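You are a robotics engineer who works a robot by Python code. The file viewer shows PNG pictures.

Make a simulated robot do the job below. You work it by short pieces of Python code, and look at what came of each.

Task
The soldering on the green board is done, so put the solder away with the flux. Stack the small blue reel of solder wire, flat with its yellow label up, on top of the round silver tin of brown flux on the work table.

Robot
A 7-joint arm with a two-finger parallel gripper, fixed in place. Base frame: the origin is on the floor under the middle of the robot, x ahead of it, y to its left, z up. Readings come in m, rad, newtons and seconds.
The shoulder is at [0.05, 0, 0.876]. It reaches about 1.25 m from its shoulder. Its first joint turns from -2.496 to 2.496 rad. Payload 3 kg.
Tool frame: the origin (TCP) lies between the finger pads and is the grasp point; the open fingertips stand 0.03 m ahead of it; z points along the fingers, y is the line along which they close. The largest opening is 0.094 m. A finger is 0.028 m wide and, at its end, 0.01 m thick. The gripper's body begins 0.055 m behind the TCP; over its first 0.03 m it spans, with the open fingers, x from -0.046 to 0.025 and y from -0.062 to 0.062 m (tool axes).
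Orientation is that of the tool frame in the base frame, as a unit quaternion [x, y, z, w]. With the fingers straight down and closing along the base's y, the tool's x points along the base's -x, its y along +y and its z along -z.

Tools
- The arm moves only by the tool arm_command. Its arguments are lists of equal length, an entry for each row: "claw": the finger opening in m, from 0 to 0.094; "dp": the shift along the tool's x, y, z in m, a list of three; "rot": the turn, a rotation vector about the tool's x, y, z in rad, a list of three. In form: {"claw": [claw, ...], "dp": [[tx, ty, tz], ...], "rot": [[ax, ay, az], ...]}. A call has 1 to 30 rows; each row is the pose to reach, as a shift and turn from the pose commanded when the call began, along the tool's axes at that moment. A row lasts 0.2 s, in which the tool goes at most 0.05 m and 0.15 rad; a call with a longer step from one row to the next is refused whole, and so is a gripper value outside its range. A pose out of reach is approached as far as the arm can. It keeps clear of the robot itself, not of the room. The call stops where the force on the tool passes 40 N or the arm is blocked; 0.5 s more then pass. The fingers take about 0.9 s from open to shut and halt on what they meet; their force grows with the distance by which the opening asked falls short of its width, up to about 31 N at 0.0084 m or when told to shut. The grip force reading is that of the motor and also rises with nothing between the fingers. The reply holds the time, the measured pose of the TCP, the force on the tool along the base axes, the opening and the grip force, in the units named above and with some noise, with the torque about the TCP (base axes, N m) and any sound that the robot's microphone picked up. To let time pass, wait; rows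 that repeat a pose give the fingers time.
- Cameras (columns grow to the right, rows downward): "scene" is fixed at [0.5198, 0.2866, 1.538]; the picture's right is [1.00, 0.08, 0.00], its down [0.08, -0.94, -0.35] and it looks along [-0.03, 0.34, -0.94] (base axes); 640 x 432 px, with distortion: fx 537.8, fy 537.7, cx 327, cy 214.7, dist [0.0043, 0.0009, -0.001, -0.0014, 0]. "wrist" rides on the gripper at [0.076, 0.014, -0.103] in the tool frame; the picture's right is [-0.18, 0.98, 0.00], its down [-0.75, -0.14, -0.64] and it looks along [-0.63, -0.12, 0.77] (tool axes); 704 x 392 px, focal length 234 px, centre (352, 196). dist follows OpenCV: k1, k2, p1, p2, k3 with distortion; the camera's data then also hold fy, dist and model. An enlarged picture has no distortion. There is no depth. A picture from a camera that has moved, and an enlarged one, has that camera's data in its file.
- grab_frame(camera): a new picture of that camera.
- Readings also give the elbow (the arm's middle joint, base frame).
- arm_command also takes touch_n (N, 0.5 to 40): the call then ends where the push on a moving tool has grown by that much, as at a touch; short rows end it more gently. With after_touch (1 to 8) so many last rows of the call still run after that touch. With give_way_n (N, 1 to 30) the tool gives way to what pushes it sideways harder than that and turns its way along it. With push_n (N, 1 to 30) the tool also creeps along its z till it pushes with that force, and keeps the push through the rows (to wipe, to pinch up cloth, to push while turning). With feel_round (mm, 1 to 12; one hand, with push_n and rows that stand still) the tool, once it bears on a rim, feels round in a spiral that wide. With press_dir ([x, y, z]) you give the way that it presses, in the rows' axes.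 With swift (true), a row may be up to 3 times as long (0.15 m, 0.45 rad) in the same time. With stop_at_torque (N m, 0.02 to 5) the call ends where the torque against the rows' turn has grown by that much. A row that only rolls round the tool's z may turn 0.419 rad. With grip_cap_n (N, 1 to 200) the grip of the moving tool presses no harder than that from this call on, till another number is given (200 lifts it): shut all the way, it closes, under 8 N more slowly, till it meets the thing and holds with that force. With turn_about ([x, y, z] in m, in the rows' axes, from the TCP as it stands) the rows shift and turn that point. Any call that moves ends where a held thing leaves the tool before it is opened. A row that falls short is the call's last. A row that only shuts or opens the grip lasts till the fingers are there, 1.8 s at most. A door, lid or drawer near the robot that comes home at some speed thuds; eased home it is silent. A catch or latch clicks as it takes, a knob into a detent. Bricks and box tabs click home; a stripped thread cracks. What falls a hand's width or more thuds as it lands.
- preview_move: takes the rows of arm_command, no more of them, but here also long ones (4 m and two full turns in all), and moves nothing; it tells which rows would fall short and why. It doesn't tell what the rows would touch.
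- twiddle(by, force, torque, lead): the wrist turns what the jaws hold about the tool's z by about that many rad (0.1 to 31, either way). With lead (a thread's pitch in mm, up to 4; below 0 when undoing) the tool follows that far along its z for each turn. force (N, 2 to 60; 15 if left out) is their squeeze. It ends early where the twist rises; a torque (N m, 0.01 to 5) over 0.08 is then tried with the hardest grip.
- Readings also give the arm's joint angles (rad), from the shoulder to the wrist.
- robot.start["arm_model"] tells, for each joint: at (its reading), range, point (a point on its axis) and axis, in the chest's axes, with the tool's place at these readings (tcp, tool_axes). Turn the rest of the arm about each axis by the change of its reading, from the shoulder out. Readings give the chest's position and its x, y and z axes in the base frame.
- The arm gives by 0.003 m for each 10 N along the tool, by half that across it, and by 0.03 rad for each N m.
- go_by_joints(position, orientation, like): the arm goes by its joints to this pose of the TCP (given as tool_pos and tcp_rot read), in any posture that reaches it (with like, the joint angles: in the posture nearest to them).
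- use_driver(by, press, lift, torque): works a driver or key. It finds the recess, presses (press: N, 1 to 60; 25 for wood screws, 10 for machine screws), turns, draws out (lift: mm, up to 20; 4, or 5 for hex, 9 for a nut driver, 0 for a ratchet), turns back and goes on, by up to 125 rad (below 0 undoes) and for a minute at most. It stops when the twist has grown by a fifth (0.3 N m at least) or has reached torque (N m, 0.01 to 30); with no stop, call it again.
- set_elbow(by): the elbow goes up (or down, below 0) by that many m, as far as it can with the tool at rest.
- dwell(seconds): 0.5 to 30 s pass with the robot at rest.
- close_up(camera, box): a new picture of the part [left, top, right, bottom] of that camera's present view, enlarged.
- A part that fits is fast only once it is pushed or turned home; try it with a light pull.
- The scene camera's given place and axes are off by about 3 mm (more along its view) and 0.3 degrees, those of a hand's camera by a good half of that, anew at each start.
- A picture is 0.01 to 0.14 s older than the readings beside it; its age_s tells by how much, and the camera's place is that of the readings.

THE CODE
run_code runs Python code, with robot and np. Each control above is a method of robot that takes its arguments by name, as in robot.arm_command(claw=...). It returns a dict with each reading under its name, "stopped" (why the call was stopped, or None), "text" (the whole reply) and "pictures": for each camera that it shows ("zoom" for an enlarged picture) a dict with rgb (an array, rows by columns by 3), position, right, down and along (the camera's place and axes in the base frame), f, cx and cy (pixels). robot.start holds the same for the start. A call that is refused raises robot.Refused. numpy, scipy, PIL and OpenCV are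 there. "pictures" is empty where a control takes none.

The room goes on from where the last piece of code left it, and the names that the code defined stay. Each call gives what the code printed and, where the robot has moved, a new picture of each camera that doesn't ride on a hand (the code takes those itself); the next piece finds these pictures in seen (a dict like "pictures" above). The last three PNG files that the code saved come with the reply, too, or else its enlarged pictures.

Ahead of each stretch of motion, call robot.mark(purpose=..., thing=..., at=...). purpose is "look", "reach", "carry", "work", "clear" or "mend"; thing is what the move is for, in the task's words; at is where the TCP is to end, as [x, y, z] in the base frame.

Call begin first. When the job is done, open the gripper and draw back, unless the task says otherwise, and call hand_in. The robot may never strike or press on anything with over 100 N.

Request:
begin()

```text
The code runs in /workdir/runs/start0.
time: 0.0
tool_pos: [0.1462, 0.5758, 0.7813]
tcp_rot: [0.001, 1.0, 0.001, 0.0]
wrist_force: [-0.7, -0.6, 0.3]
ft_torque: [0.04, 0.02, 0.02]
opening: 0.0941
grip_force: 0.0
joint angles: [-1.398, 0.262, -0.009, 0.454, 0.023, 0.182, 1.391]
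elbow: [0.1249, 0.4575, 1.258]
chest position: [0.0017, -0.0002, 0.9654]
chest axes: [[1.0, 0.0003, -0.001], [-0.0003, 1.0, 0.0009], [0.001, -0.0009, 1.0]]
at 0 s; pictures: scene
```

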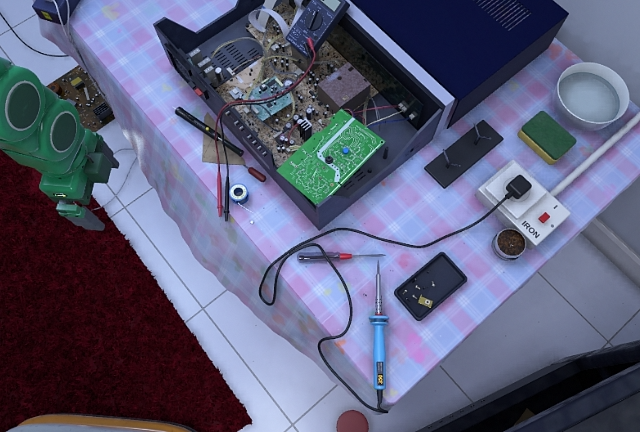

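```python
print(robot.start.keys())
print(robot.start['arm_model'])
for k,v in robot.start['pictures'].items():
    print(k,{a:b for a,b in v.items() if a!='rgb'})
from PIL import Image
r=robot.close_up(camera='scene',box=[198,163,288,233]); z1=r['pictures']['zoom']; Image.fromarray(z1['rgb']).save('a.png')
print({a:b for a,b in z1.items() if a!='rgb'})
r=robot.close_up(camera='scene',box=[465,208,555,278]); z2=r['pictures']['zoom']; Image.fromarray(z2['rgb']).save('b.png')
print({a:b for a,b in z2.items() if a!='rgb'})
r=robot.grab_frame(camera='wrist'); w0=r['pictures']['wrist']; Image.fromarray(w0['rgb']).save('c.png')
print({a:b for a,b in w0.items() if a!='rgb'})
print(r['text'])
```

```text
dict_keys(['stopped', 'text', 'time', 'tool_pos', 'tcp_rot', 'wrist_force', 'ft_torque', 'opening', 'grip_force', 'joint angles', 'elbow', 'chest position', 'chest axes', 'pictures', 'arm_model'])
{'at': [-1.39836, 0.26145, -0.00855, 0.45344, 0.02286, 0.18117, 1.39033], 'range': [[-2.46091, 2.46091], [-0.41888, 0.64577], [-0.62832, 0.62832], [-0.29671, 0.64577], [-2.86234, 2.86234], [-0.68068, 0.68068], [-3.00197, 3.00197]], 'point': [[0.0492, 0.0008, -0.0895], [0.0596, 0.0621, 0.1454], [0.0786, 0.1762, 0.2611], [0.1238, 0.4577, 0.2912], [0.1314, 0.4993, 0.2212], [0.1459, 0.5772, 0.005], [0.146, 0.5772, -0.055]], 'axis': [[0.001, -0.0009, -1.0], [-2.9555, 0.5149, -0.0033], [0.2443, 1.3932, -1.4139], [-3.9483, 0.6391, -0.0525], [0.0936, 0.5079, -0.8563], [-2.9515, 0.5374, -0.0039], [0.0012, -0.0008, -1.0]], 'slides': [False, False, False, False, False, False, False], 'tcp': [0.1462, 0.5771, -0.19], 'tool_axes': [[-1.0, -0.0003, -0.0012], [-0.0003, 1.0, -0.0008], [0.0012, -0.0008, -1.0]]}
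scene {'position': array([0.5198, 0.2866, 1.538 ]), 'right': array([0.9964, 0.0847, 0.    ]), 'down': array([ 0.0795, -0.935 , -0.3457]), 'along': array([-0.0293,  0.3444, -0.9384]), 'f': 537.8, 'cx': 327.0, 'cy': 214.7, 'fy': 537.7, 'dist': array([ 0.0043,  0.0009, -0.001 , -0.0014,  0.    ]), 'model': 'radial', 'age_s': 0.049}
wrist {'position': array([0.0707, 0.5889, 0.8835]), 'right': array([0.1836, 0.983 , 0.0019]), 'down': array([ 0.7543, -0.142 ,  0.641 ]), 'along': array([ 0.6303, -0.1163, -0.7676]), 'f': 233.7, 'cx': 352.0, 'cy': 196.0, 'age_s': 0.033}
{'position': array([0.5198, 0.2866, 1.538 ]), 'right': array([0.9964, 0.0847, 0.    ]), 'down': array([ 0.0795, -0.935 , -0.3457]), 'along': array([-0.0293,  0.3444, -0.9384]), 'f': 3345.4, 'cx': 841.8, 'cy': 321.2, 'age_s': 0.049}
{'position': array([0.5198, 0.2866, 1.538 ]), 'right': array([0.9964, 0.0847, 0.    ]), 'down': array([ 0.0795, -0.935 , -0.3457]), 'along': array([-0.0293,  0.3444, -0.9384]), 'f': 3337.5, 'cx': -817.1, 'cy': 41.5, 'age_s': 0.049}
{'position': array([0.0707, 0.5889, 0.8835]), 'right': array([0.1836, 0.983 , 0.0019]), 'down': array([ 0.7543, -0.142 ,  0.641 ]), 'along': array([ 0.6303, -0.1163, -0.7676]), 'f': 233.7, 'cx': 352.0, 'cy': 196.0, 'age_s': 0.033}
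taken
at 0 s; pictures: a.png, b.png, c.png
```

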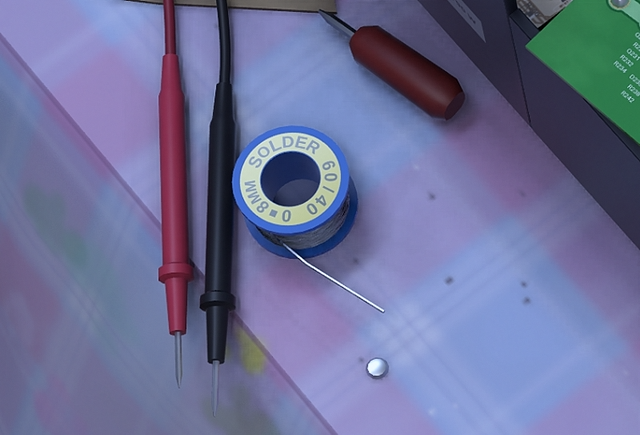

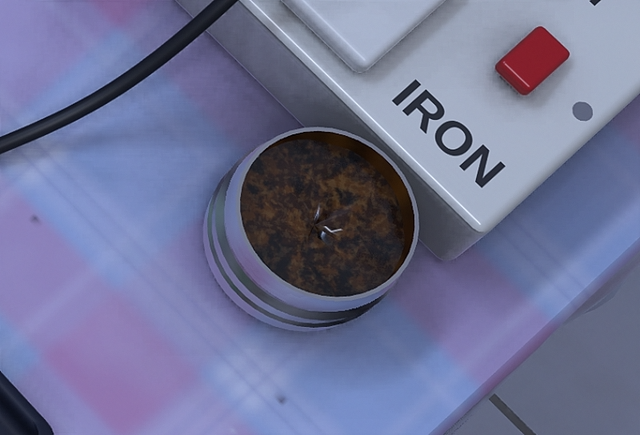

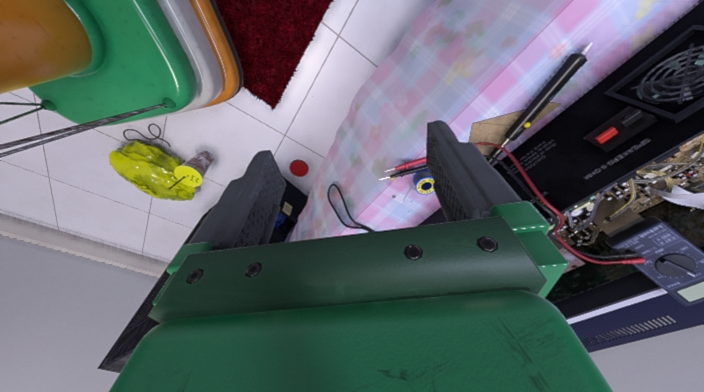

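```python
import cv2
def ray(p,u,v):
    x=(u-p['cx'])/p['f']; y=(v-p['cy'])/p.get('fy',p['f'])
    if 'dist' in p:
        K=np.array([[p['f'],0,p['cx']],[0,p['fy'],p['cy']],[0,0,1]])
        x,y=cv2.undistortPoints(np.array([[[u,v]]],float),K,np.array(p['dist']))[0,0]
    d=p['right']*x+p['down']*y+p['along']; return np.array(p['position']),d/np.linalg.norm(d)
def atz(p,u,v,z):
    o,d=ray(p,u,v); return o+d*(z-o[2])/d[2]
def tri(*obs):
    A=np.zeros((3,3));b=np.zeros(3);R=[]
    for p,u,v in obs:
        o,d=ray(p,u,v);M=np.eye(3)-np.outer(d,d);A+=M;b+=M@o;R.append((o,M))
    X=np.linalg.solve(A,b); return X,[np.linalg.norm(M@(X-o)) for o,M in R]
def proj(p,X):
    d=np.array(X)-p['position']; z=d@p['along']
    return np.stack([p['cx']+p['f']*(d@p['right'])/z,p['cy']+p['f']*(d@p['down'])/z],-1)
def cu(cam,box,name):
    z=robot.close_up(camera=cam,box=box)['pictures']['zoom']; Image.fromarray(z['rgb']).save(name); return z
zw=cu('wrist',[365,145,465,215],'a.png')
print({a:b for a,b in zw.items() if a!='rgb'},zw['rgb'].shape)
z3=cu('scene',[150,90,370,260],'b.png')
z4=cu('scene',[400,140,620,310],'c.png')
```

```text
{'position': array([0.0707, 0.5889, 0.8835]), 'right': array([0.1836, 0.983 , 0.0019]), 'down': array([ 0.7543, -0.142 ,  0.641 ]), 'along': array([ 0.6303, -0.1163, -0.7676]), 'f': 1308.5, 'cx': -0.8, 'cy': 285.6, 'age_s': 0.033} (392, 704, 3)
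at 0 s; pictures: a.png, b.png, c.png
```

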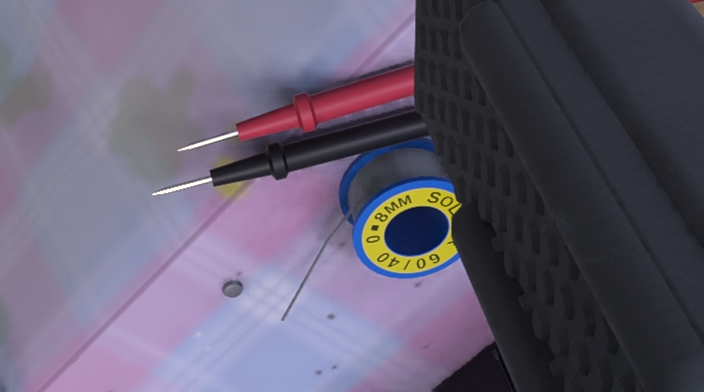

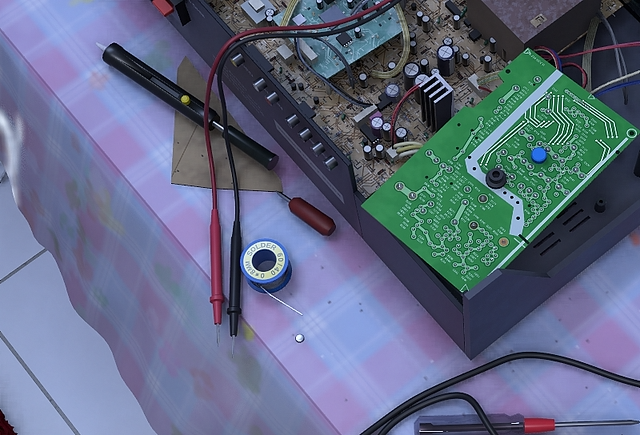

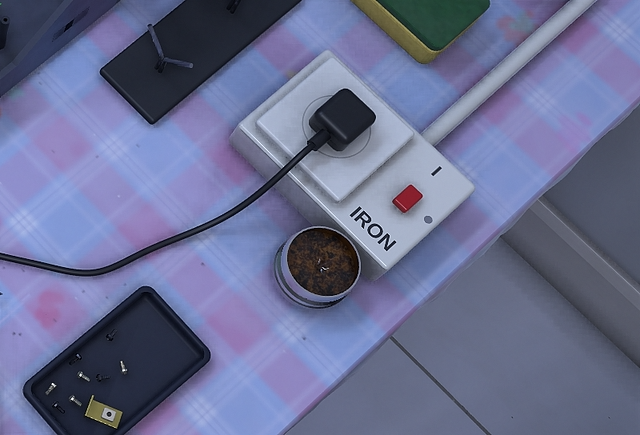

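```python
np.set_printoptions(precision=4,suppress=True)
for n,a,b in [('reel top',(290.5,179),(416.5,230)),('blob',(377,368),(232.5,289)),('wire tip',(384,311),(283,320)),('black tip',(216,416),(153,194)),('red tip',(179.5,388),(178,150.5)),('black collar',(217,301),(277,160)),('red collar',(175,272),(305,112)),('black end',(217,361),(213,177.5)),('speck',(449,280),(331,316.5)),('speck2',(526,301),(319,372))]:
    print(n,tri((z1,*a),(zw,*b)))
for n,p in [('z1',z1),('z2',z2),('zw',zw)]:
    Image.fromarray(p['rgb']).resize((p['rgb'].shape[1]*2,p['rgb'].shape[0]*2),Image.LANCZOS).save(n+'.png')
```

```text
reel top (array([0.3169, 0.6664, 0.5865]), [np.float64(0.001452041205384586), np.float64(0.0014520412053845972)])
blob (array([0.3477, 0.6146, 0.5654]), [np.float64(0.001446263164869821), np.float64(0.0014462631648696988)])
wire tip (array([0.3501, 0.628 , 0.5804]), [np.float64(0.001480109847680361), np.float64(0.0014801098476801757)])
black tip (array([0.3018, 0.5935, 0.5709]), [np.float64(0.0011684244114542105), np.float64(0.0011684244114541957)])
red tip (array([0.289 , 0.6022, 0.5691]), [np.float64(0.0010474327421177085), np.float64(0.0010474327421177941)])
black collar (array([0.2966, 0.6303, 0.5708]), [np.float64(0.0014743482148516385), np.float64(0.0014743482148517504)])
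red collar (array([0.282 , 0.639 , 0.5701]), [np.float64(0.001468843896073524), np.float64(0.0014688438960733508)])
black end (array([0.2994, 0.6114, 0.5704]), [np.float64(0.0011203294070467869), np.float64(0.001120329407046661)])
speck (array([0.3661, 0.6455, 0.5645]), [np.float64(0.0016019914162153357), np.float64(0.001601991416215221)])
speck2 (array([0.3908, 0.6408, 0.5642]), [np.float64(0.0014655985446487274), np.float64(0.00146559854464875)])
at 0 s; pictures: z1.png, z2.png, zw.png
```

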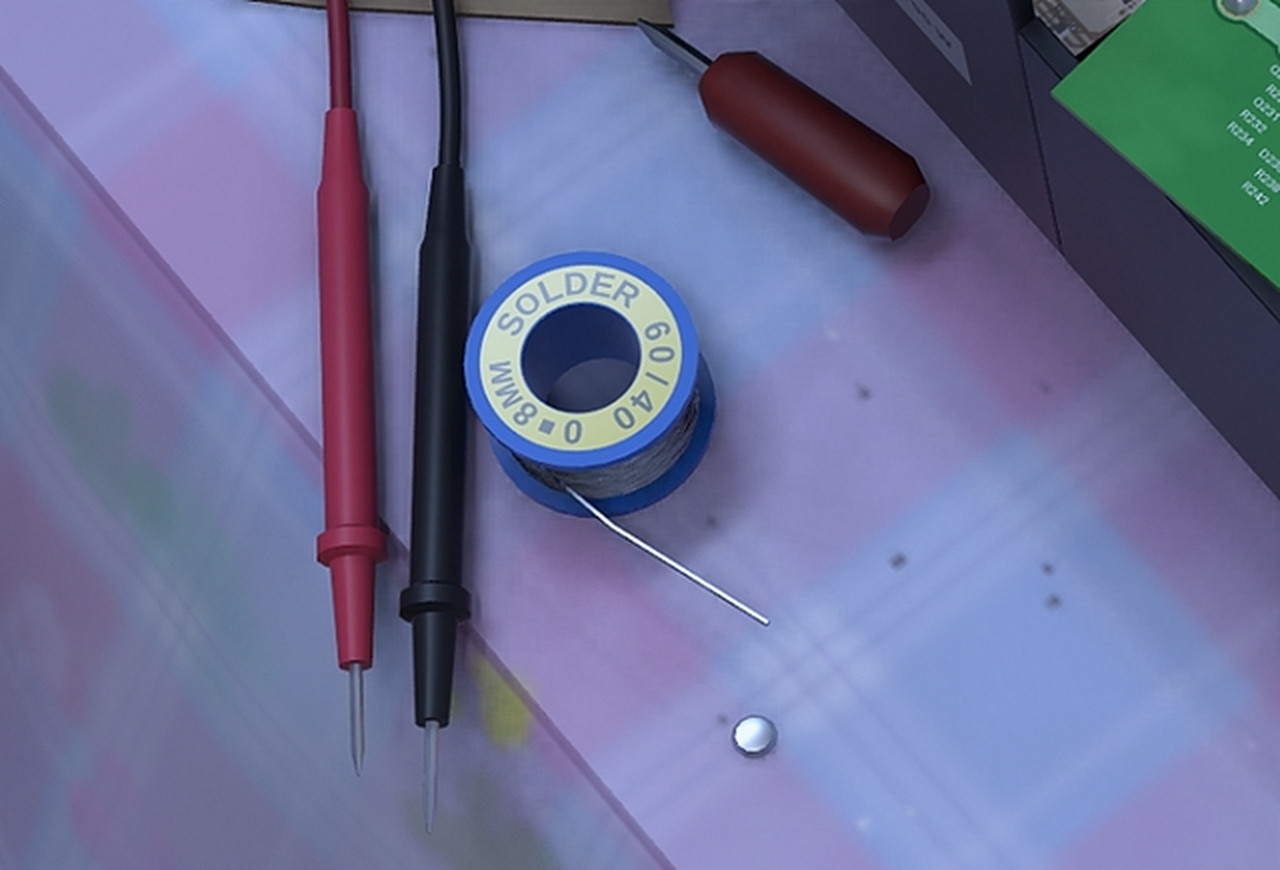

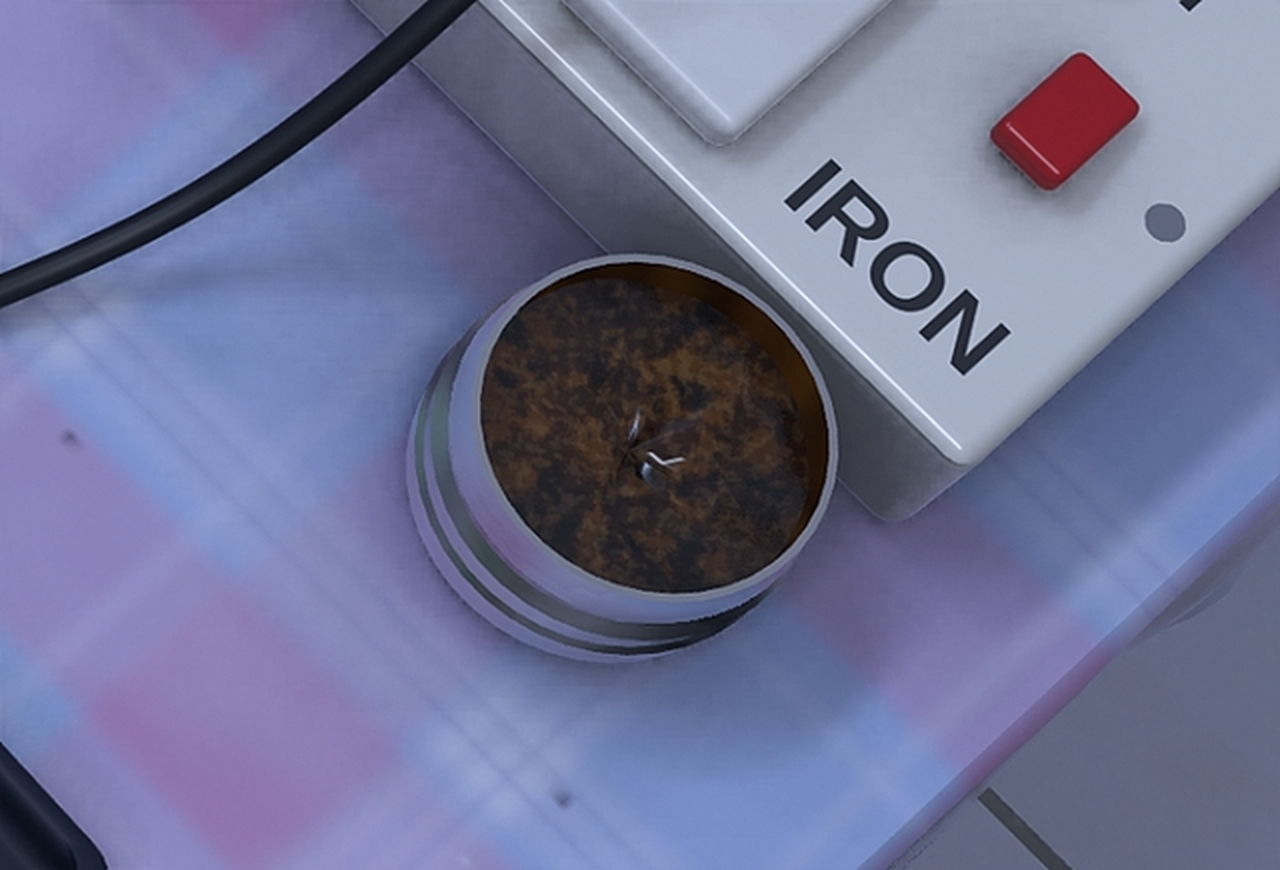

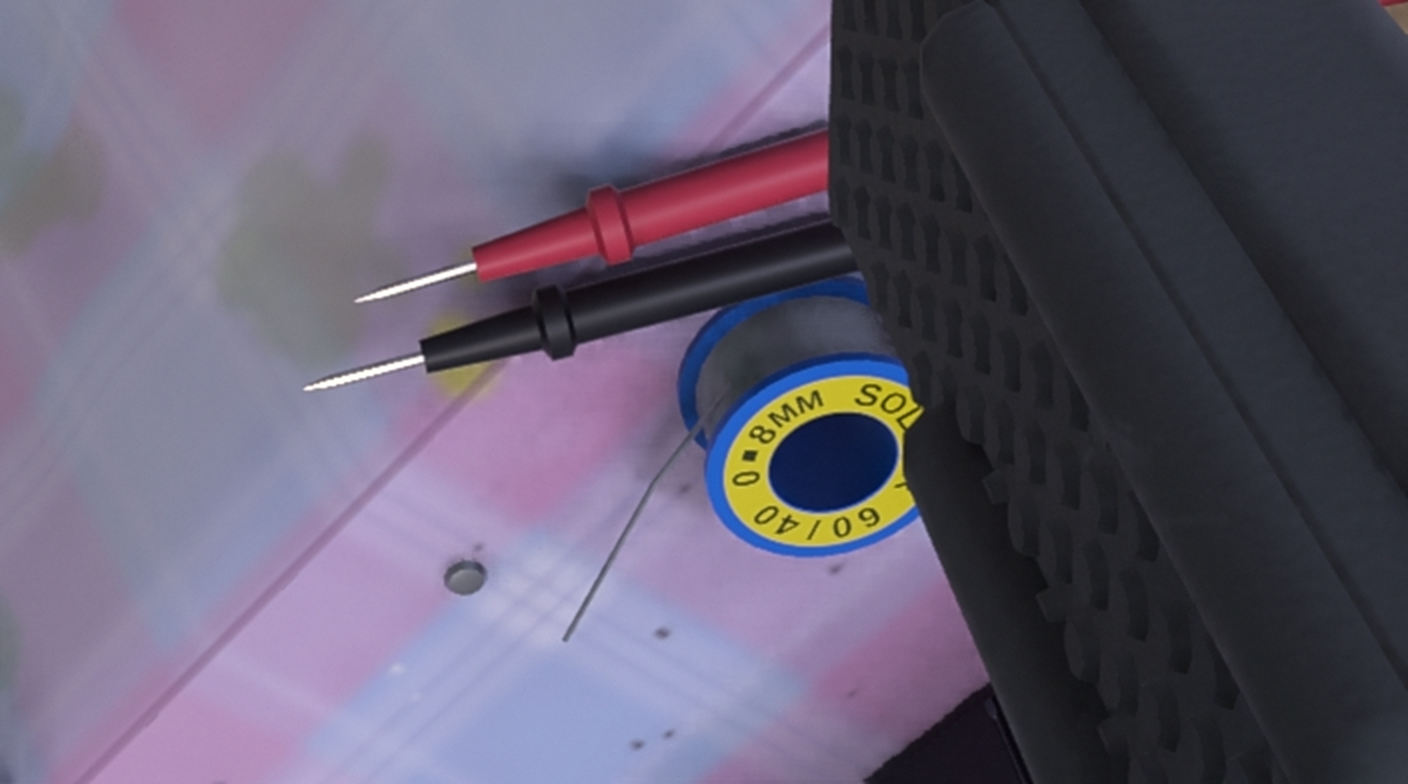

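```python
from scipy.optimize import least_squares
def circ(p,pts,z,s=1):
    P=np.array([atz(p,u/s,v/s,z) for u,v in pts])[:,:2]
    c=P.mean(0)
    r=least_squares(lambda q:np.linalg.norm(P-q[:2],axis=1)-q[2],[*c,0.02]); return r.x,np.abs(r.fun).max()
print('reel top',circ(z1,[(465,362),(582,251),(698,355),(582,467),(500,283),(664,435)],0.5865,2))
print('reel bot',circ(z1,[(716,405),(600,517),(495,450),(685,482),(530,495)],0.565,2))
print('reel top w',circ(zw,[(705,470),(808,556),(740,530),(900,532),(850,355)],0.5865,2))
for z in (0.585,0.59,0.595): print('tin rim',z,circ(z2,[(635,254),(838,440),(675,601),(473,405),(520,294),(790,552),(775,305),(530,540)],z,2))
print('tin bot',circ(z2,[(405,470),(615,662),(470,603),(425,545),(700,645),(540,648)],0.564,2))
print('flux',[ (z,circ(z2,[(620,278),(700,299),(760,350),(795,410),(807,470),(560,289)],z,2)) for z in (0.58,0.584)])
print('socket corner',atz(z2,893/2,521/2,0.564),[atz(z2,962/2,462/2,z) for z in (0.59,0.595,0.6)])
print('knife',atz(z1,910/2,210/2,0.571),atz(z1,720/2,80/2,0.571))
print('black probe',atz(z1,445/2,240/2,0.570),atz(z1,436/2,580/2,0.570))
print('amp bottom',atz(z1,835/2,0,0.564),atz(z1,1280/2,487/2,0.564),atz(z3,470,359,0.564))
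print('amp top corner',[atz(z3,464,296,z) for z in (0.62,0.64,0.66,0.68)])
sc=robot.start['pictures']['scene']
def topdown(p,x0,x1,y0,y1,z,res):
    xs=np.arange(x0,x1,res);ys=np.arange(y1,y0,-res);X,Y=np.meshgrid(xs,ys)
    uv=proj(p,np.stack([X,Y,np.full_like(X,z)],-1)).astype(np.float32)
    im=cv2.remap(p['rgb'],uv[...,0],uv[...,1],cv2.INTER_CUBIC)
    for x in np.arange(np.ceil(x0*10)/10,x1,0.1):
        u=int((x-x0)/res);cv2.line(im,(u,0),(u,im.shape[0]),(255,255,0),1);cv2.putText(im,'%.1f'%x,(u+2,12),0,0.45,(255,255,0))
    for y in np.arange(np.ceil(y0*10)/10,y1,0.1):
        v=int((y1-y)/res);cv2.line(im,(0,v),(im.shape[1],v),(255,255,0),1);cv2.putText(im,'%.1f'%y,(2,v-2),0,0.45,(255,255,0))
    return im
Image.fromarray(topdown(sc,0.05,1.05,0.2,1.0,0.564,0.001)).save('a.png')
zr=cu('scene',[0,40,180,260],'b.png')
```

```text
reel top (array([0.3171, 0.6679, 0.0181]), np.float64(0.00031177827391460147))
reel bot (array([0.3172, 0.6677, 0.0177]), np.float64(0.00013910088195107778))
reel top w (array([0.316 , 0.6654, 0.0181]), np.float64(0.0005829525669604312))
tin rim 0.585 (array([0.8352, 0.6112, 0.0271]), np.float64(0.0005348352490297872))
tin rim 0.59 (array([0.8336, 0.6095, 0.027 ]), np.float64(0.0005320291878883436))
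tin rim 0.595 (array([0.8319, 0.6078, 0.0268]), np.float64(0.0005292231267333865))
tin bot (array([0.833 , 0.609 , 0.0291]), np.float64(0.00015098373836906764))
flux [(0.58, (array([0.8334, 0.6098, 0.0258]), np.float64(0.00027604562708486574))), (0.584, (array([0.8321, 0.6084, 0.0257]), np.float64(0.00027489303587621)))]
socket corner [0.8777 0.6059 0.564 ] [array([0.8788, 0.6075, 0.59  ]), array([0.8769, 0.6058, 0.595 ]), array([0.875 , 0.6041, 0.6   ])]
knife [0.3618 0.7036 0.571 ] [0.3289 0.7234 0.571 ]
black probe [0.2893 0.6927 0.57  ] [0.2964 0.6358 0.57  ]
amp bottom [0.3441 0.7422 0.564 ] [0.4243 0.6645 0.564 ] [0.4765 0.611  0.564 ]
amp top corner [array([0.4704, 0.6393, 0.62  ]), array([0.4715, 0.6316, 0.64  ]), array([0.4726, 0.6239, 0.66  ]), array([0.4737, 0.6162, 0.68  ])]
at 0 s; pictures: a.png, b.png
```

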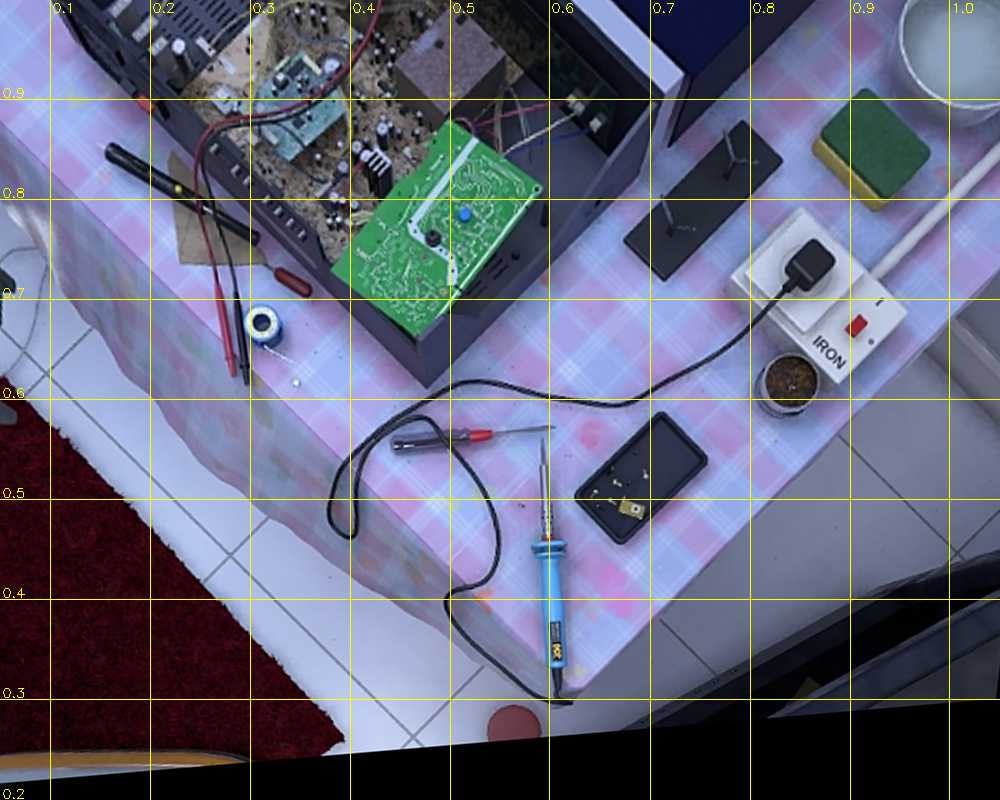

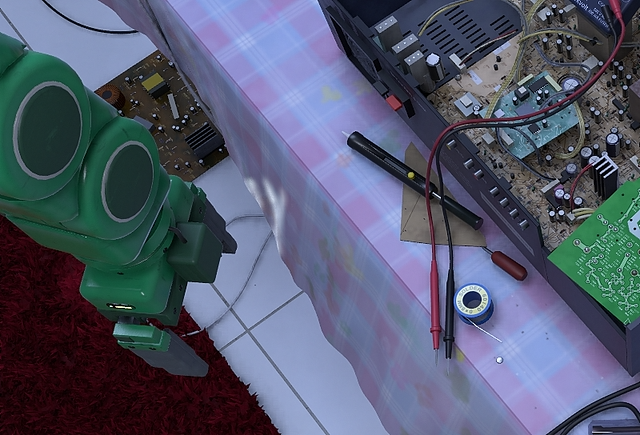

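```python
from scipy.spatial.transform import Rotation as Rot, Slerp
zh=cu('scene',[20,110,140,240],'a.png')
R0=Rot.from_quat(robot.start['tcp_rot']);P0=np.array(robot.start['tool_pos'])
im=zh['rgb'].copy()
for z,c in ((-0.055,(255,255,0)),(-0.085,(255,0,0))):
    pts=[P0+R0.apply([x,y,z]) for x,y in ((-0.046,-0.062),(-0.046,0.062),(0.025,0.062),(0.025,-0.062))]
    cv2.polylines(im,[proj(zh,np.array(pts)).astype(np.int32)],True,c,1)
for s in (-1,1):
    pts=[P0+R0.apply([x,s*y,0.03]) for x,y in ((-0.014,0.047),(-0.014,0.057),(0.014,0.057),(0.014,0.047))]
    cv2.polylines(im,[proj(zh,np.array(pts)).astype(np.int32)],True,(0,255,255),1)
Image.fromarray(im).resize((1280,870),Image.LANCZOS).save('a.png')
za=cu('wrist',[480,20,704,330],'b.png')
zb=cu('scene',[140,0,340,200],'c.png')
print([atz(z1,1053/2,95/2,z) for z in (0.66,0.68,0.70,0.72)])
```

```text
[array([0.3947, 0.6849, 0.66  ]), array([0.3975, 0.6759, 0.68  ]), array([0.4004, 0.6668, 0.7   ]), array([0.4032, 0.6577, 0.72  ])]
at 0 s; pictures: a.png, b.png, c.png
```

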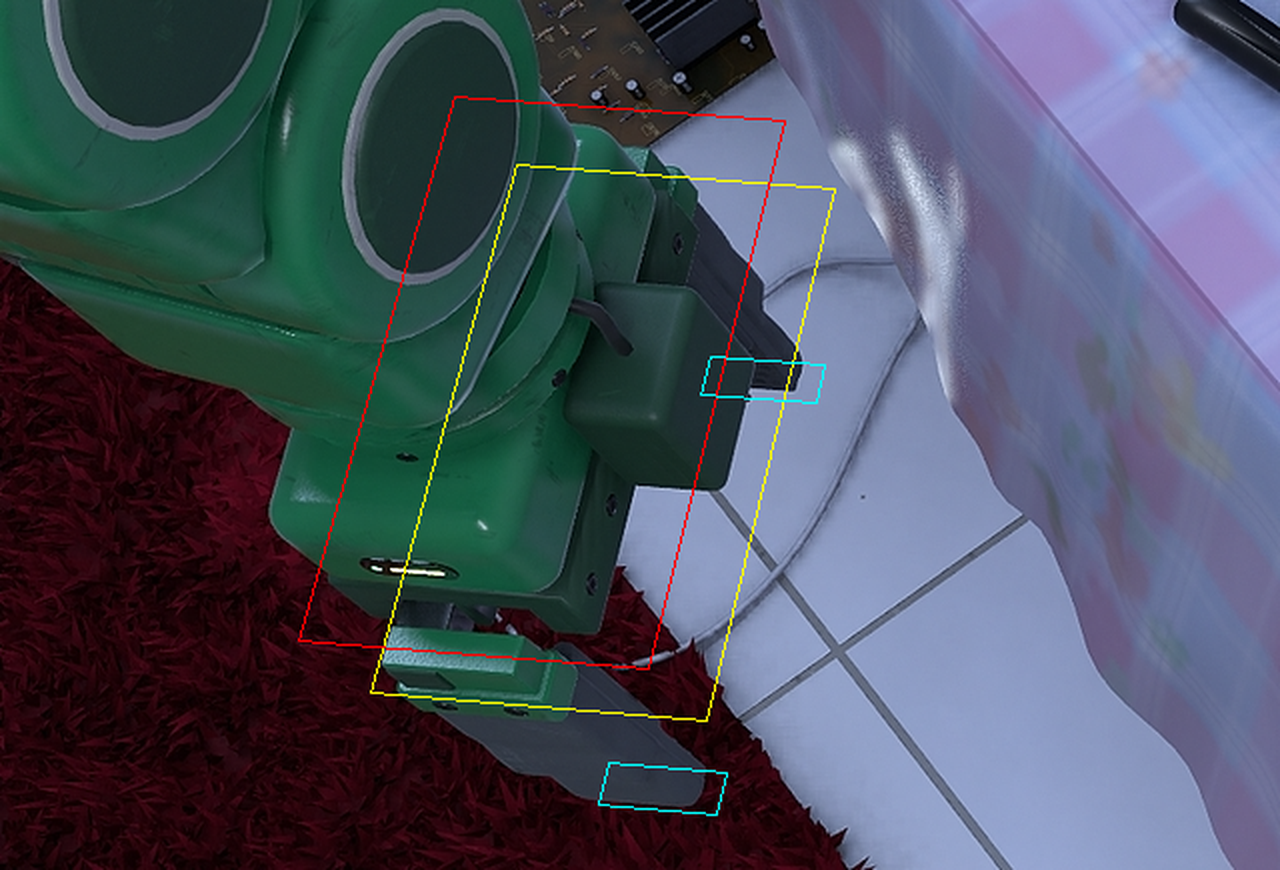

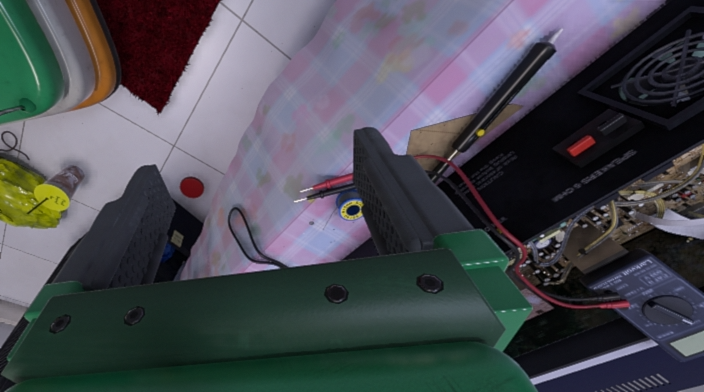

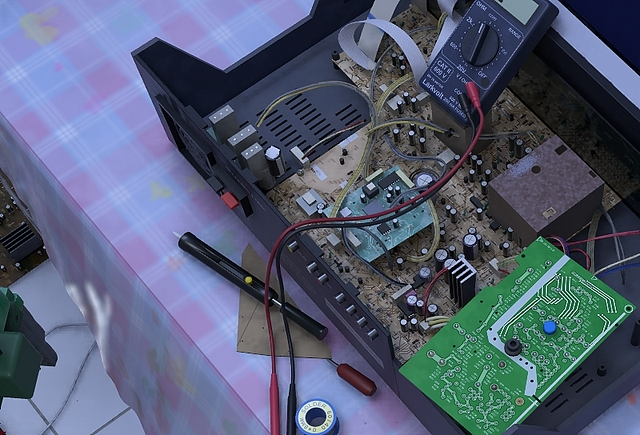

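```python
def dense(pts,n=40):
    pts=np.array(pts,float);return np.concatenate([np.linspace(a,b,n) for a,b in zip(pts[:-1],pts[1:])])
S=dense([(274,375),(270,335),(267,295),(269,265),(277,243),(292,227),(320,220),(360,218),(400,205)])
for u,v in [(420,156),(440,158),(456,168),(470,190),(490,217),(510,237),(525,250)]:
    best=min((tri((zb,*s),(za,u,v)) for s in S),key=lambda t:abs(t[1][0]));print((u,v),best)
cmdP=P0.copy();cmdR=R0
def Ryaw(deg): return Rot.from_euler('z',deg,degrees=True)*Rot.from_quat([0,1,0,0])
def rows(Ps,Rs,cl):
    return dict(claw=[float(c) for c in cl],dp=[cmdR.inv().apply(p-cmdP).tolist() for p in Ps],rot=[(cmdR.inv()*r).as_rotvec().tolist() for r in Rs])
Rg=Ryaw(63)
Ps=[np.array(p) for p in [(0.3165,0.666,0.67),(0.3165,0.666,0.608),(0.3165,0.66,0.70),(0.5,0.5,0.76),(0.833,0.609,0.70),(0.833,0.609,0.62)]]
print(robot.preview_move(**rows(Ps,[Rg]*6,[0.055]*6))['text'])
print('tail bend',tri((z1,615/2,528/2),(zw,655/2,482/2)))
```

```text
(420, 156) (array([0.2624, 0.7435, 0.572 ]), [np.float64(0.00021154152600597802), np.float64(0.00021154152600608874)])
(440, 158) (array([0.2608, 0.759 , 0.5852]), [np.float64(8.10017724935301e-05), np.float64(8.100177249357551e-05)])
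(456, 168) (array([0.2627, 0.7657, 0.6065]), [np.float64(0.00022525088434610633), np.float64(0.00022525088434605987)])
(470, 190) (array([0.2691, 0.7649, 0.6387]), [np.float64(5.275669039137399e-05), np.float64(5.2756690391430136e-05)])
(490, 217) (array([0.2766, 0.7666, 0.6725]), [np.float64(4.810643022639838e-05), np.float64(4.810643022631363e-05)])
(510, 237) (array([0.2849, 0.7742, 0.6922]), [np.float64(1.722855486972114e-05), np.float64(1.7228554869571935e-05)])
(525, 250) (array([0.3391, 0.8233, 0.6644]), [np.float64(3.263504245693292e-06), np.float64(3.2635042458732603e-06)])
would fall short: row 5, 6 (row 5: the arm can't take that pose from this posture; short by 0.13 m and 0.0 rad; no clear posture reaches the last pose from here)
tail bend (array([0.324 , 0.6427, 0.577 ]), [np.float64(0.001304348006326588), np.float64(0.0013043480063264826)])
at 0 s; pictures: scene
```

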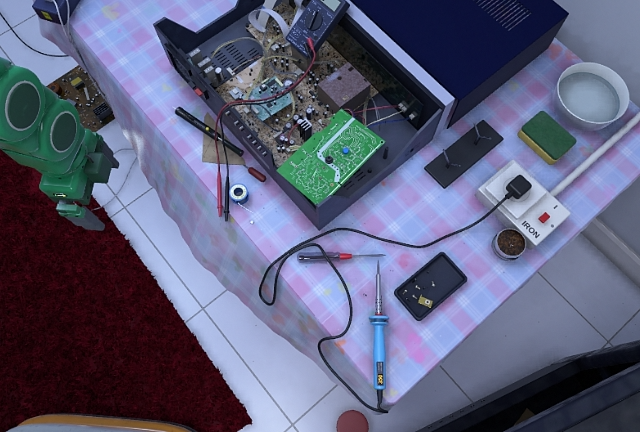

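```python
am=robot.start['arm_model']
Cp=np.array(robot.start['chest position']);CA=np.array(robot.start['chest axes']).T
def fk(q,all=False):
    T=np.eye(4);pts=[]
    for i in range(7):
        a=np.array(am['axis'][i]);p=np.array(am['point'][i])
        pts.append(Cp+CA@(T[:3,:3]@p+T[:3,3]))
        R=Rot.from_rotvec(a*(q[i]-am['at'][i])).as_matrix();M=np.eye(4);M[:3,:3]=R;M[:3,3]=p-R@p;T=T@M
    P=Cp+CA@(T[:3,:3]@np.array(am['tcp'])+T[:3,3]);R=Rot.from_matrix(CA@T[:3,:3]@np.array(am['tool_axes']).T)
    return (P,R,np.array(pts)) if all else (P,R)
print(fk(robot.start['joint angles'],True))
def Rt(az,tilt):
    # fingers lean toward azimuth az; camera side (tool +x) faces back/down
    return Rot.from_euler('z',az,degrees=True)*Rot.from_euler('y',-tilt,degrees=True)*Rot.from_quat([0,1,0,0])
for t in (20,25,30,35,40,45,50,60,70):
    R=Rt(38,t);zt=R.apply([0,0,1])
    for h in (0.60,0.66):
        P=np.array([0.833,0.609,h])-zt*0.022
        print(t,h,P,robot.preview_move(**rows([np.array([0.5,0.5,0.76]),P],[R,R],[0.05]*2))['text'])
```

```text
(array([0.1474, 0.575 , 0.7746]), Rotation.from_matrix(array([[-1.    , -0.0001, -0.0003],
                            [-0.0001,  1.    , -0.0063],
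                            [ 0.0003, -0.0063, -1.    ]])), array([[0.0508, 0.0007, 0.8759],
       [0.0614, 0.0618, 1.1108],
       [0.0806, 0.176 , 1.2264],
       [0.1257, 0.4575, 1.2562],
       [0.1332, 0.4989, 1.1861],
       [0.1474, 0.5762, 0.9696],
       [0.1474, 0.5758, 0.9096]]))
20 0.6 [0.8271 0.6044 0.6207] would fall short: row 2 (row 2: joint 2 at its end (1 is at the shoulder); short by 0.047 m and 0.0 rad; no clear posture reaches the last pose from here; it does with the tool turned by [0.157, -0.209, 0.0] rad about the base axes)
20 0.66 [0.8271 0.6044 0.6807] would fall short: row 2 (row 2: joint 2 at its end (1 is at the shoulder); short by 0.036 m and 0.0 rad; no clear posture reaches the last pose from here; it does with the tool turned by [0.244, -0.035, 0.07] rad about the base axes)
25 0.6 [0.8257 0.6033 0.6199] would fall short: row 2 (row 2: joint 2 at its end (1 is at the shoulder); short by 0.026 m and 0.0 rad; no clear posture reaches the last pose from here; it does with the tool turned by [0.244, -0.035, 0.07] rad about the base axes)
25 0.66 [0.8257 0.6033 0.6799] would fall short: row 2 (row 2: joint 2 at its end (1 is at the shoulder); short by 0.015 m and 0.0 rad; no clear posture reaches the last pose from here; it does with the tool turned by [0.244, -0.035, 0.07] rad about the base axes)
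30 0.6 [0.8243 0.6022 0.6191] would fall short: row 2 (row 2: joint 2 at its end (1 is at the shoulder); short by 0.008 m and 0.0 rad; no clear posture reaches the last pose from here; it does with the tool turned by [0.244, -0.052, 0.087] rad about the base axes)
30 0.66 [0.8243 0.6022 0.6791] every row is in reach
35 0.6 [0.8231 0.6012 0.618 ] every row is in reach
35 0.66 [0.8231 0.6012 0.678 ] every row is in reach
40 0.6 [0.8219 0.6003 0.6169] every row is in reach
40 0.66 [0.8219 0.6003 0.6769] every row is in reach
45 0.6 [0.8207 0.5994 0.6156] every row is in reach
45 0.66 [0.8207 0.5994 0.6756] every row is in reach
50 0.6 [0.8197 0.5986 0.6141] every row is in reach
50 0.66 [0.8197 0.5986 0.6741] every row is in reach
60 0.6 [0.818  0.5973 0.611 ] every row is in reach
60 0.66 [0.818  0.5973 0.671 ] every row is in reach
70 0.6 [0.8167 0.5963 0.6075] every row is in reach
70 0.66 [0.8167 0.5963 0.6675] every row is in reach
at 0 s; pictures: scene
```

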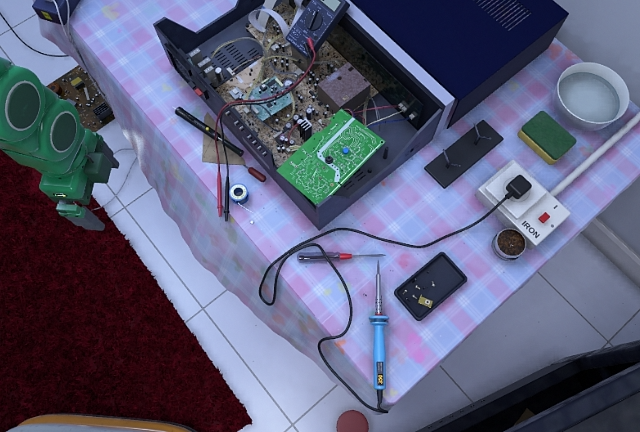

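```python
f1=cu('wrist',[400,105,540,235],'a.png')
f2=cu('wrist',[180,135,320,265],'b.png')
def tool2base(P,R,x): return P+R.apply(x)
for f,s,n in ((f1,1,'a.png'),(f2,-1,'b.png')):
    im=cv2.resize(f['rgb'],None,fx=2,fy=2,interpolation=cv2.INTER_CUBIC)
    im=(255*(im/255.)**0.6).astype(np.uint8)
    for z in (0.03,0.02,0.01,0,-0.01):
        a=proj(f,np.array([tool2base(P0,R0,[x,s*0.047,z]) for x in (-0.014,0.014)]))*2
        cv2.polylines(im,[a.astype(np.int32)],False,(255,255,0),1)
    for x in (-0.014,0,0.014):
        a=proj(f,np.array([tool2base(P0,R0,[x,s*0.047,z]) for z in (-0.01,0.03)]))*2
        cv2.polylines(im,[a.astype(np.int32)],False,(0,255,255),1)
    Image.fromarray(im).save(n)
```

```text
at 0 s; pictures: a.png, b.png
```

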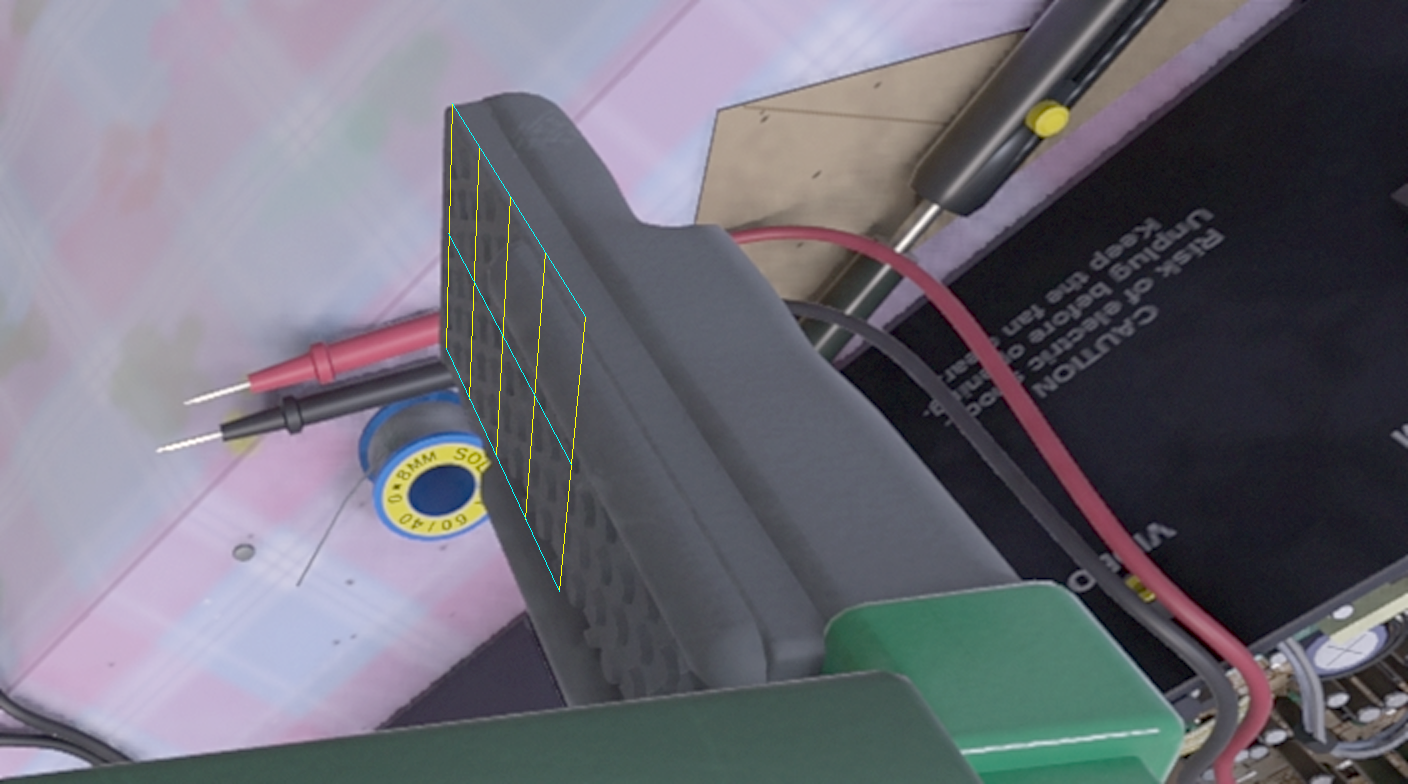

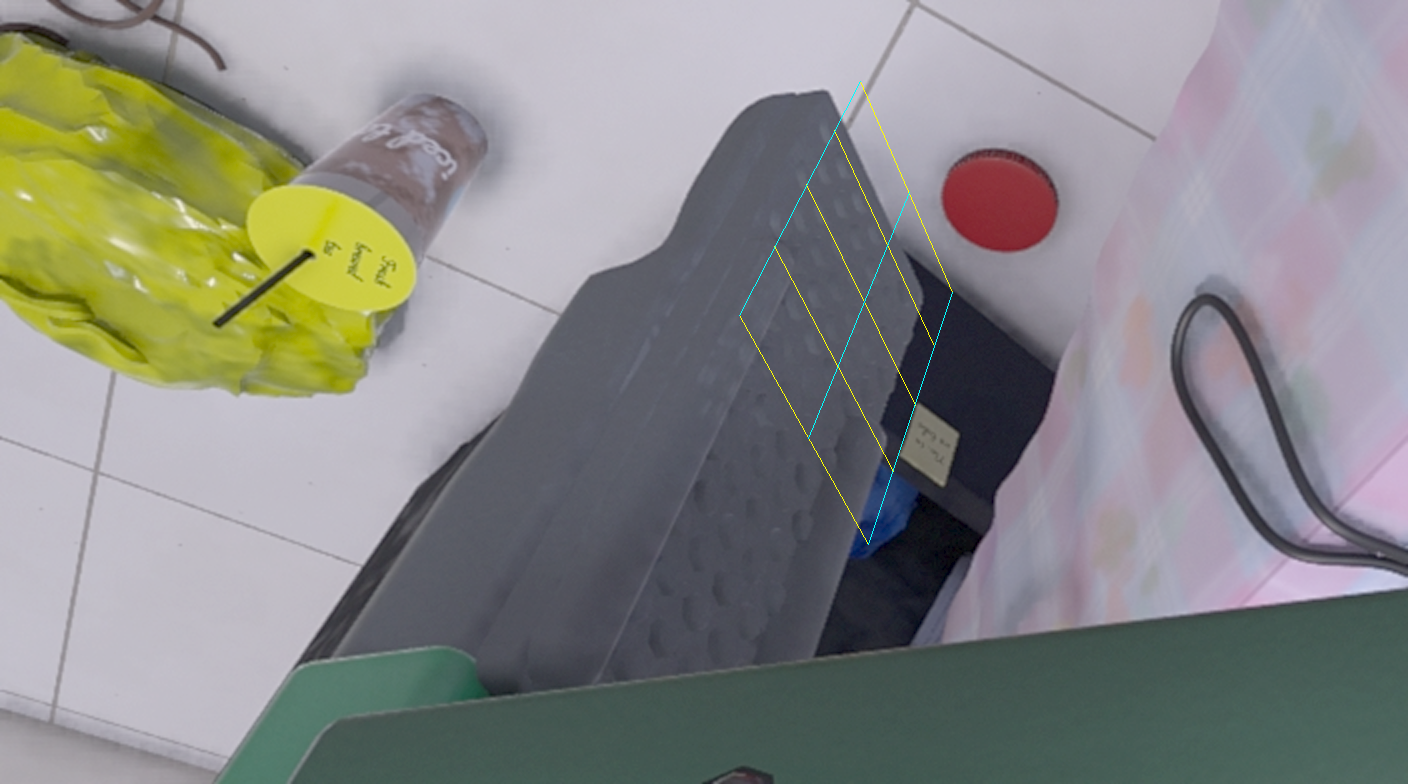

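```python
TILT=37;AZ=52
def fwd(az): return np.array([np.cos(np.radians(az)),np.sin(np.radians(az)),0])
def ease(n):
    t=np.arange(1,n+1)/n;return (1-np.cos(np.pi*t))/2
cmdC=0.094
def run(Ps,Rs,cl,**kw):
    global cmdP,cmdR,cmdC
    r=robot.arm_command(**rows(Ps,Rs,cl),**kw)
    if r['stopped']: cmdP=np.array(r['tool_pos']);cmdR=Rot.from_quat(r['tcp_rot'])
    else: cmdP=np.array(Ps[-1]);cmdR=Rs[-1]
    cmdC=cl[-1];print(r['text']);return r
def line(P,R,c,n):
    s=ease(n);sl=Slerp([0,1],Rot.concatenate([cmdR,R]))
    return [cmdP+(P-cmdP)*k for k in s],[sl(min(k,1)) for k in s],[cmdC+(c-cmdC)*k for k in s]
Rg=Rt(AZ,TILT)
def tcp_for(top,R,az,depth=0.010,ahead=0.002):
    return np.array(top)-[0,0,depth]-ahead*fwd(az)-R.apply([0.014,0,0.03])
Pg=tcp_for([0.3165,0.666,0.5865],Rg,AZ);print(Pg)
Ph=Pg+[0,0,0.035]-0.008*fwd(AZ)
L=line(Ph,Rg,0.050,14)
pv=robot.preview_move(**rows(*L))['text'];print(pv)
if 'every row' in pv:
    robot.mark(purpose='reach',thing='small blue reel of solder wire',at=Pg.tolist())
    r=run(*L)
    w1=robot.grab_frame(camera='wrist')['pictures']['wrist'];Image.fromarray(w1['rgb']).save('a.png')
    u,v=proj(w1,[0.3165,0.666,0.59]);w1z=cu('wrist',[int(u-90),int(v-55),int(u+90),int(v+55)],'b.png')
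```

```text
[0.311  0.659  0.6089]
every row is in reach
time: 4.2
tool_pos: [0.3072, 0.6521, 0.6409]
tcp_rot: [-0.418, 0.852, 0.139, 0.284]
wrist_force: [0.1, 0.0, 0.7]
ft_torque: [-0.02, -0.02, 0.0]
opening: 0.0491
grip_force: 0.1
joint angles: [-0.766, 0.354, -0.618, 0.401, 0.552, -0.063, 0.564]
elbow: [0.1195, 0.4506, 1.0605]
joints allow a turn about the tool's z of: [2.793, -3.665]
chest position: [0.0018, -0.0002, 0.9654]
chest axes: [[1.0, 0.0003, -0.001], [-0.0003, 1.0, 0.0009], [0.001, -0.0009, 1.0]]
at 4 s; pictures: scene, a.png, b.png
```

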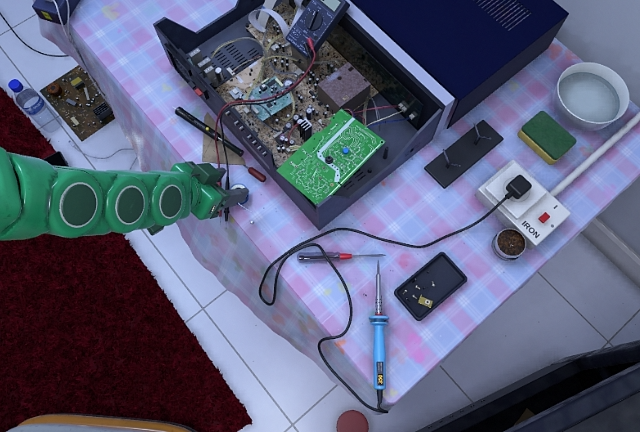

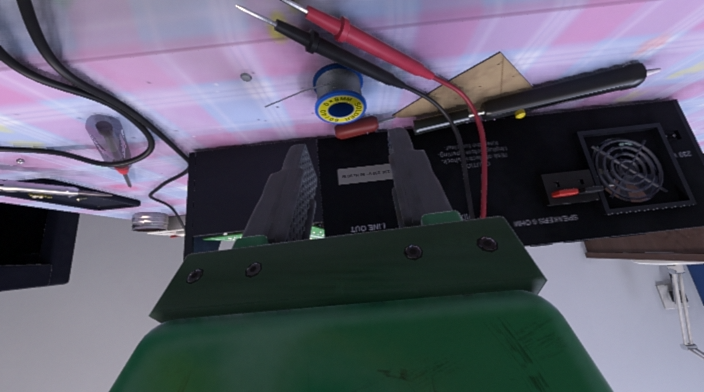

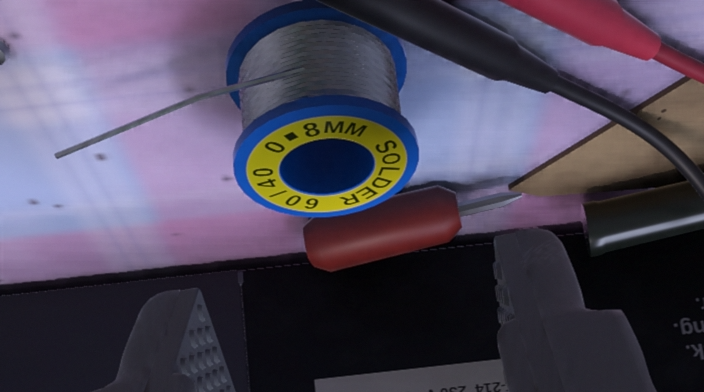

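```python
rr=robot.grab_frame(camera='wrist');print(rr.keys())
Pm=np.array(r['tool_pos']);Rm=Rot.from_quat(r['tcp_rot'])
print('err',Pm-cmdP,(Rm*cmdR.inv()).as_rotvec())
print({a:b for a,b in w1z.items() if a!='rgb'})
print('cam in tool',Rm.inv().apply(w1z['position']-Pm),R0.inv().apply(w0['position']-P0))
w1t=cu('wrist',[115,195,205,245],'c.png')
s1=cu('scene',[178,153,278,233],'b.png')
w1y=cu('wrist',[225,0,465,165],'a.png')
Image.fromarray(w1y['rgb']).resize((1408,784),Image.LANCZOS).save('a.png')
print('reel top',tri((zw,416.5,230),(w1z,327,166)),tri((z1,290.5,179),(w1z,327,166)))
print('tail tip',tri((zw,283,320),(w1z,55,155)),tri((z1,384,311),(w1z,55,155)))
print('speck',tri((zw,331,316.5),(w1z,100,157)),tri((z1,449,280),(w1z,100,157)))
def yellow_fit(p,zs):
    hsv=cv2.cvtColor(p['rgb'],cv2.COLOR_RGB2HSV)
    m=((hsv[...,0]>18)&(hsv[...,0]<45)&(hsv[...,1]>30)&(hsv[...,2]>70)).astype(np.uint8)
    m=cv2.morphologyEx(m,cv2.MORPH_CLOSE,np.ones((3,3)))
    c=max(cv2.findContours(m,cv2.RETR_EXTERNAL,cv2.CHAIN_APPROX_NONE)[0],key=cv2.contourArea)
    h=cv2.convexHull(c)[:,0]+0.5
    for z in zs: print(z,circ(p,h,z))
for p in (z1,w1z): yellow_fit(p,(0.585,0.5865,0.588,0.5895))
```

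```text
dict_keys(['stopped', 'text', 'taken', 'pictures'])
err [ 0.0011 -0.0006 -0.003 ] [-0.0024  0.0011  0.0045]
{'position': array([0.2198, 0.5637, 0.6777]), 'right': array([-0.6871,  0.7184,  0.1086]), 'down': array([0.244 , 0.0874, 0.9658]), 'along': array([ 0.6844,  0.6901, -0.2353]), 'f': 832.7, 'cx': 366.3, 'cy': 474.0, 'age_s': 0.043}
cam in tool [ 0.0767  0.015  -0.1035] [ 0.0755  0.0132 -0.1022]
reel top (array([0.3231, 0.6669, 0.5788]), [np.float64(0.0003074084920145005), np.float64(0.0003074084920146172)]) (array([0.3181, 0.6657, 0.584 ]), [np.float64(0.003333299388269991), np.float64(0.0033332993882699944)])
tail tip (array([0.3577, 0.6273, 0.572 ]), [np.float64(0.0005611263773300935), np.float64(0.0005611263773302043)]) (array([0.3507, 0.6268, 0.5787]), [np.float64(0.003180260031248855), np.float64(0.0031802600312490076)])
speck (array([0.3736, 0.6451, 0.5562]), [np.float64(0.0005063954678595201), np.float64(0.0005063954678595315)]) (array([0.3669, 0.6444, 0.5628]), [np.float64(0.003235069566362239), np.float64(0.0032350695663622715)])
0.585 (array([0.3181, 0.6668, 0.013 ]), np.float64(0.0035980188375513127))
0.5865 (array([0.3185, 0.6662, 0.013 ]), np.float64(0.003592355638784246))
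0.588 (array([0.3188, 0.6656, 0.013 ]), np.float64(0.0035866924399742053))
0.5895 (array([0.3191, 0.665 , 0.013 ]), np.float64(0.003581029241296132))
0.585 (array([0.3175, 0.661 , 0.0149]), np.float64(9.70331813928884e-05))
0.5865 (array([0.3159, 0.6594, 0.0146]), np.float64(9.546306518677487e-05))
0.588 (array([0.3144, 0.6578, 0.0144]), np.float64(9.389294898121993e-05))
0.5895 (array([0.3128, 0.6563, 0.0141]), np.float64(9.232283277492426e-05))
at 4 s; pictures: c.png, b.png, a.png
```

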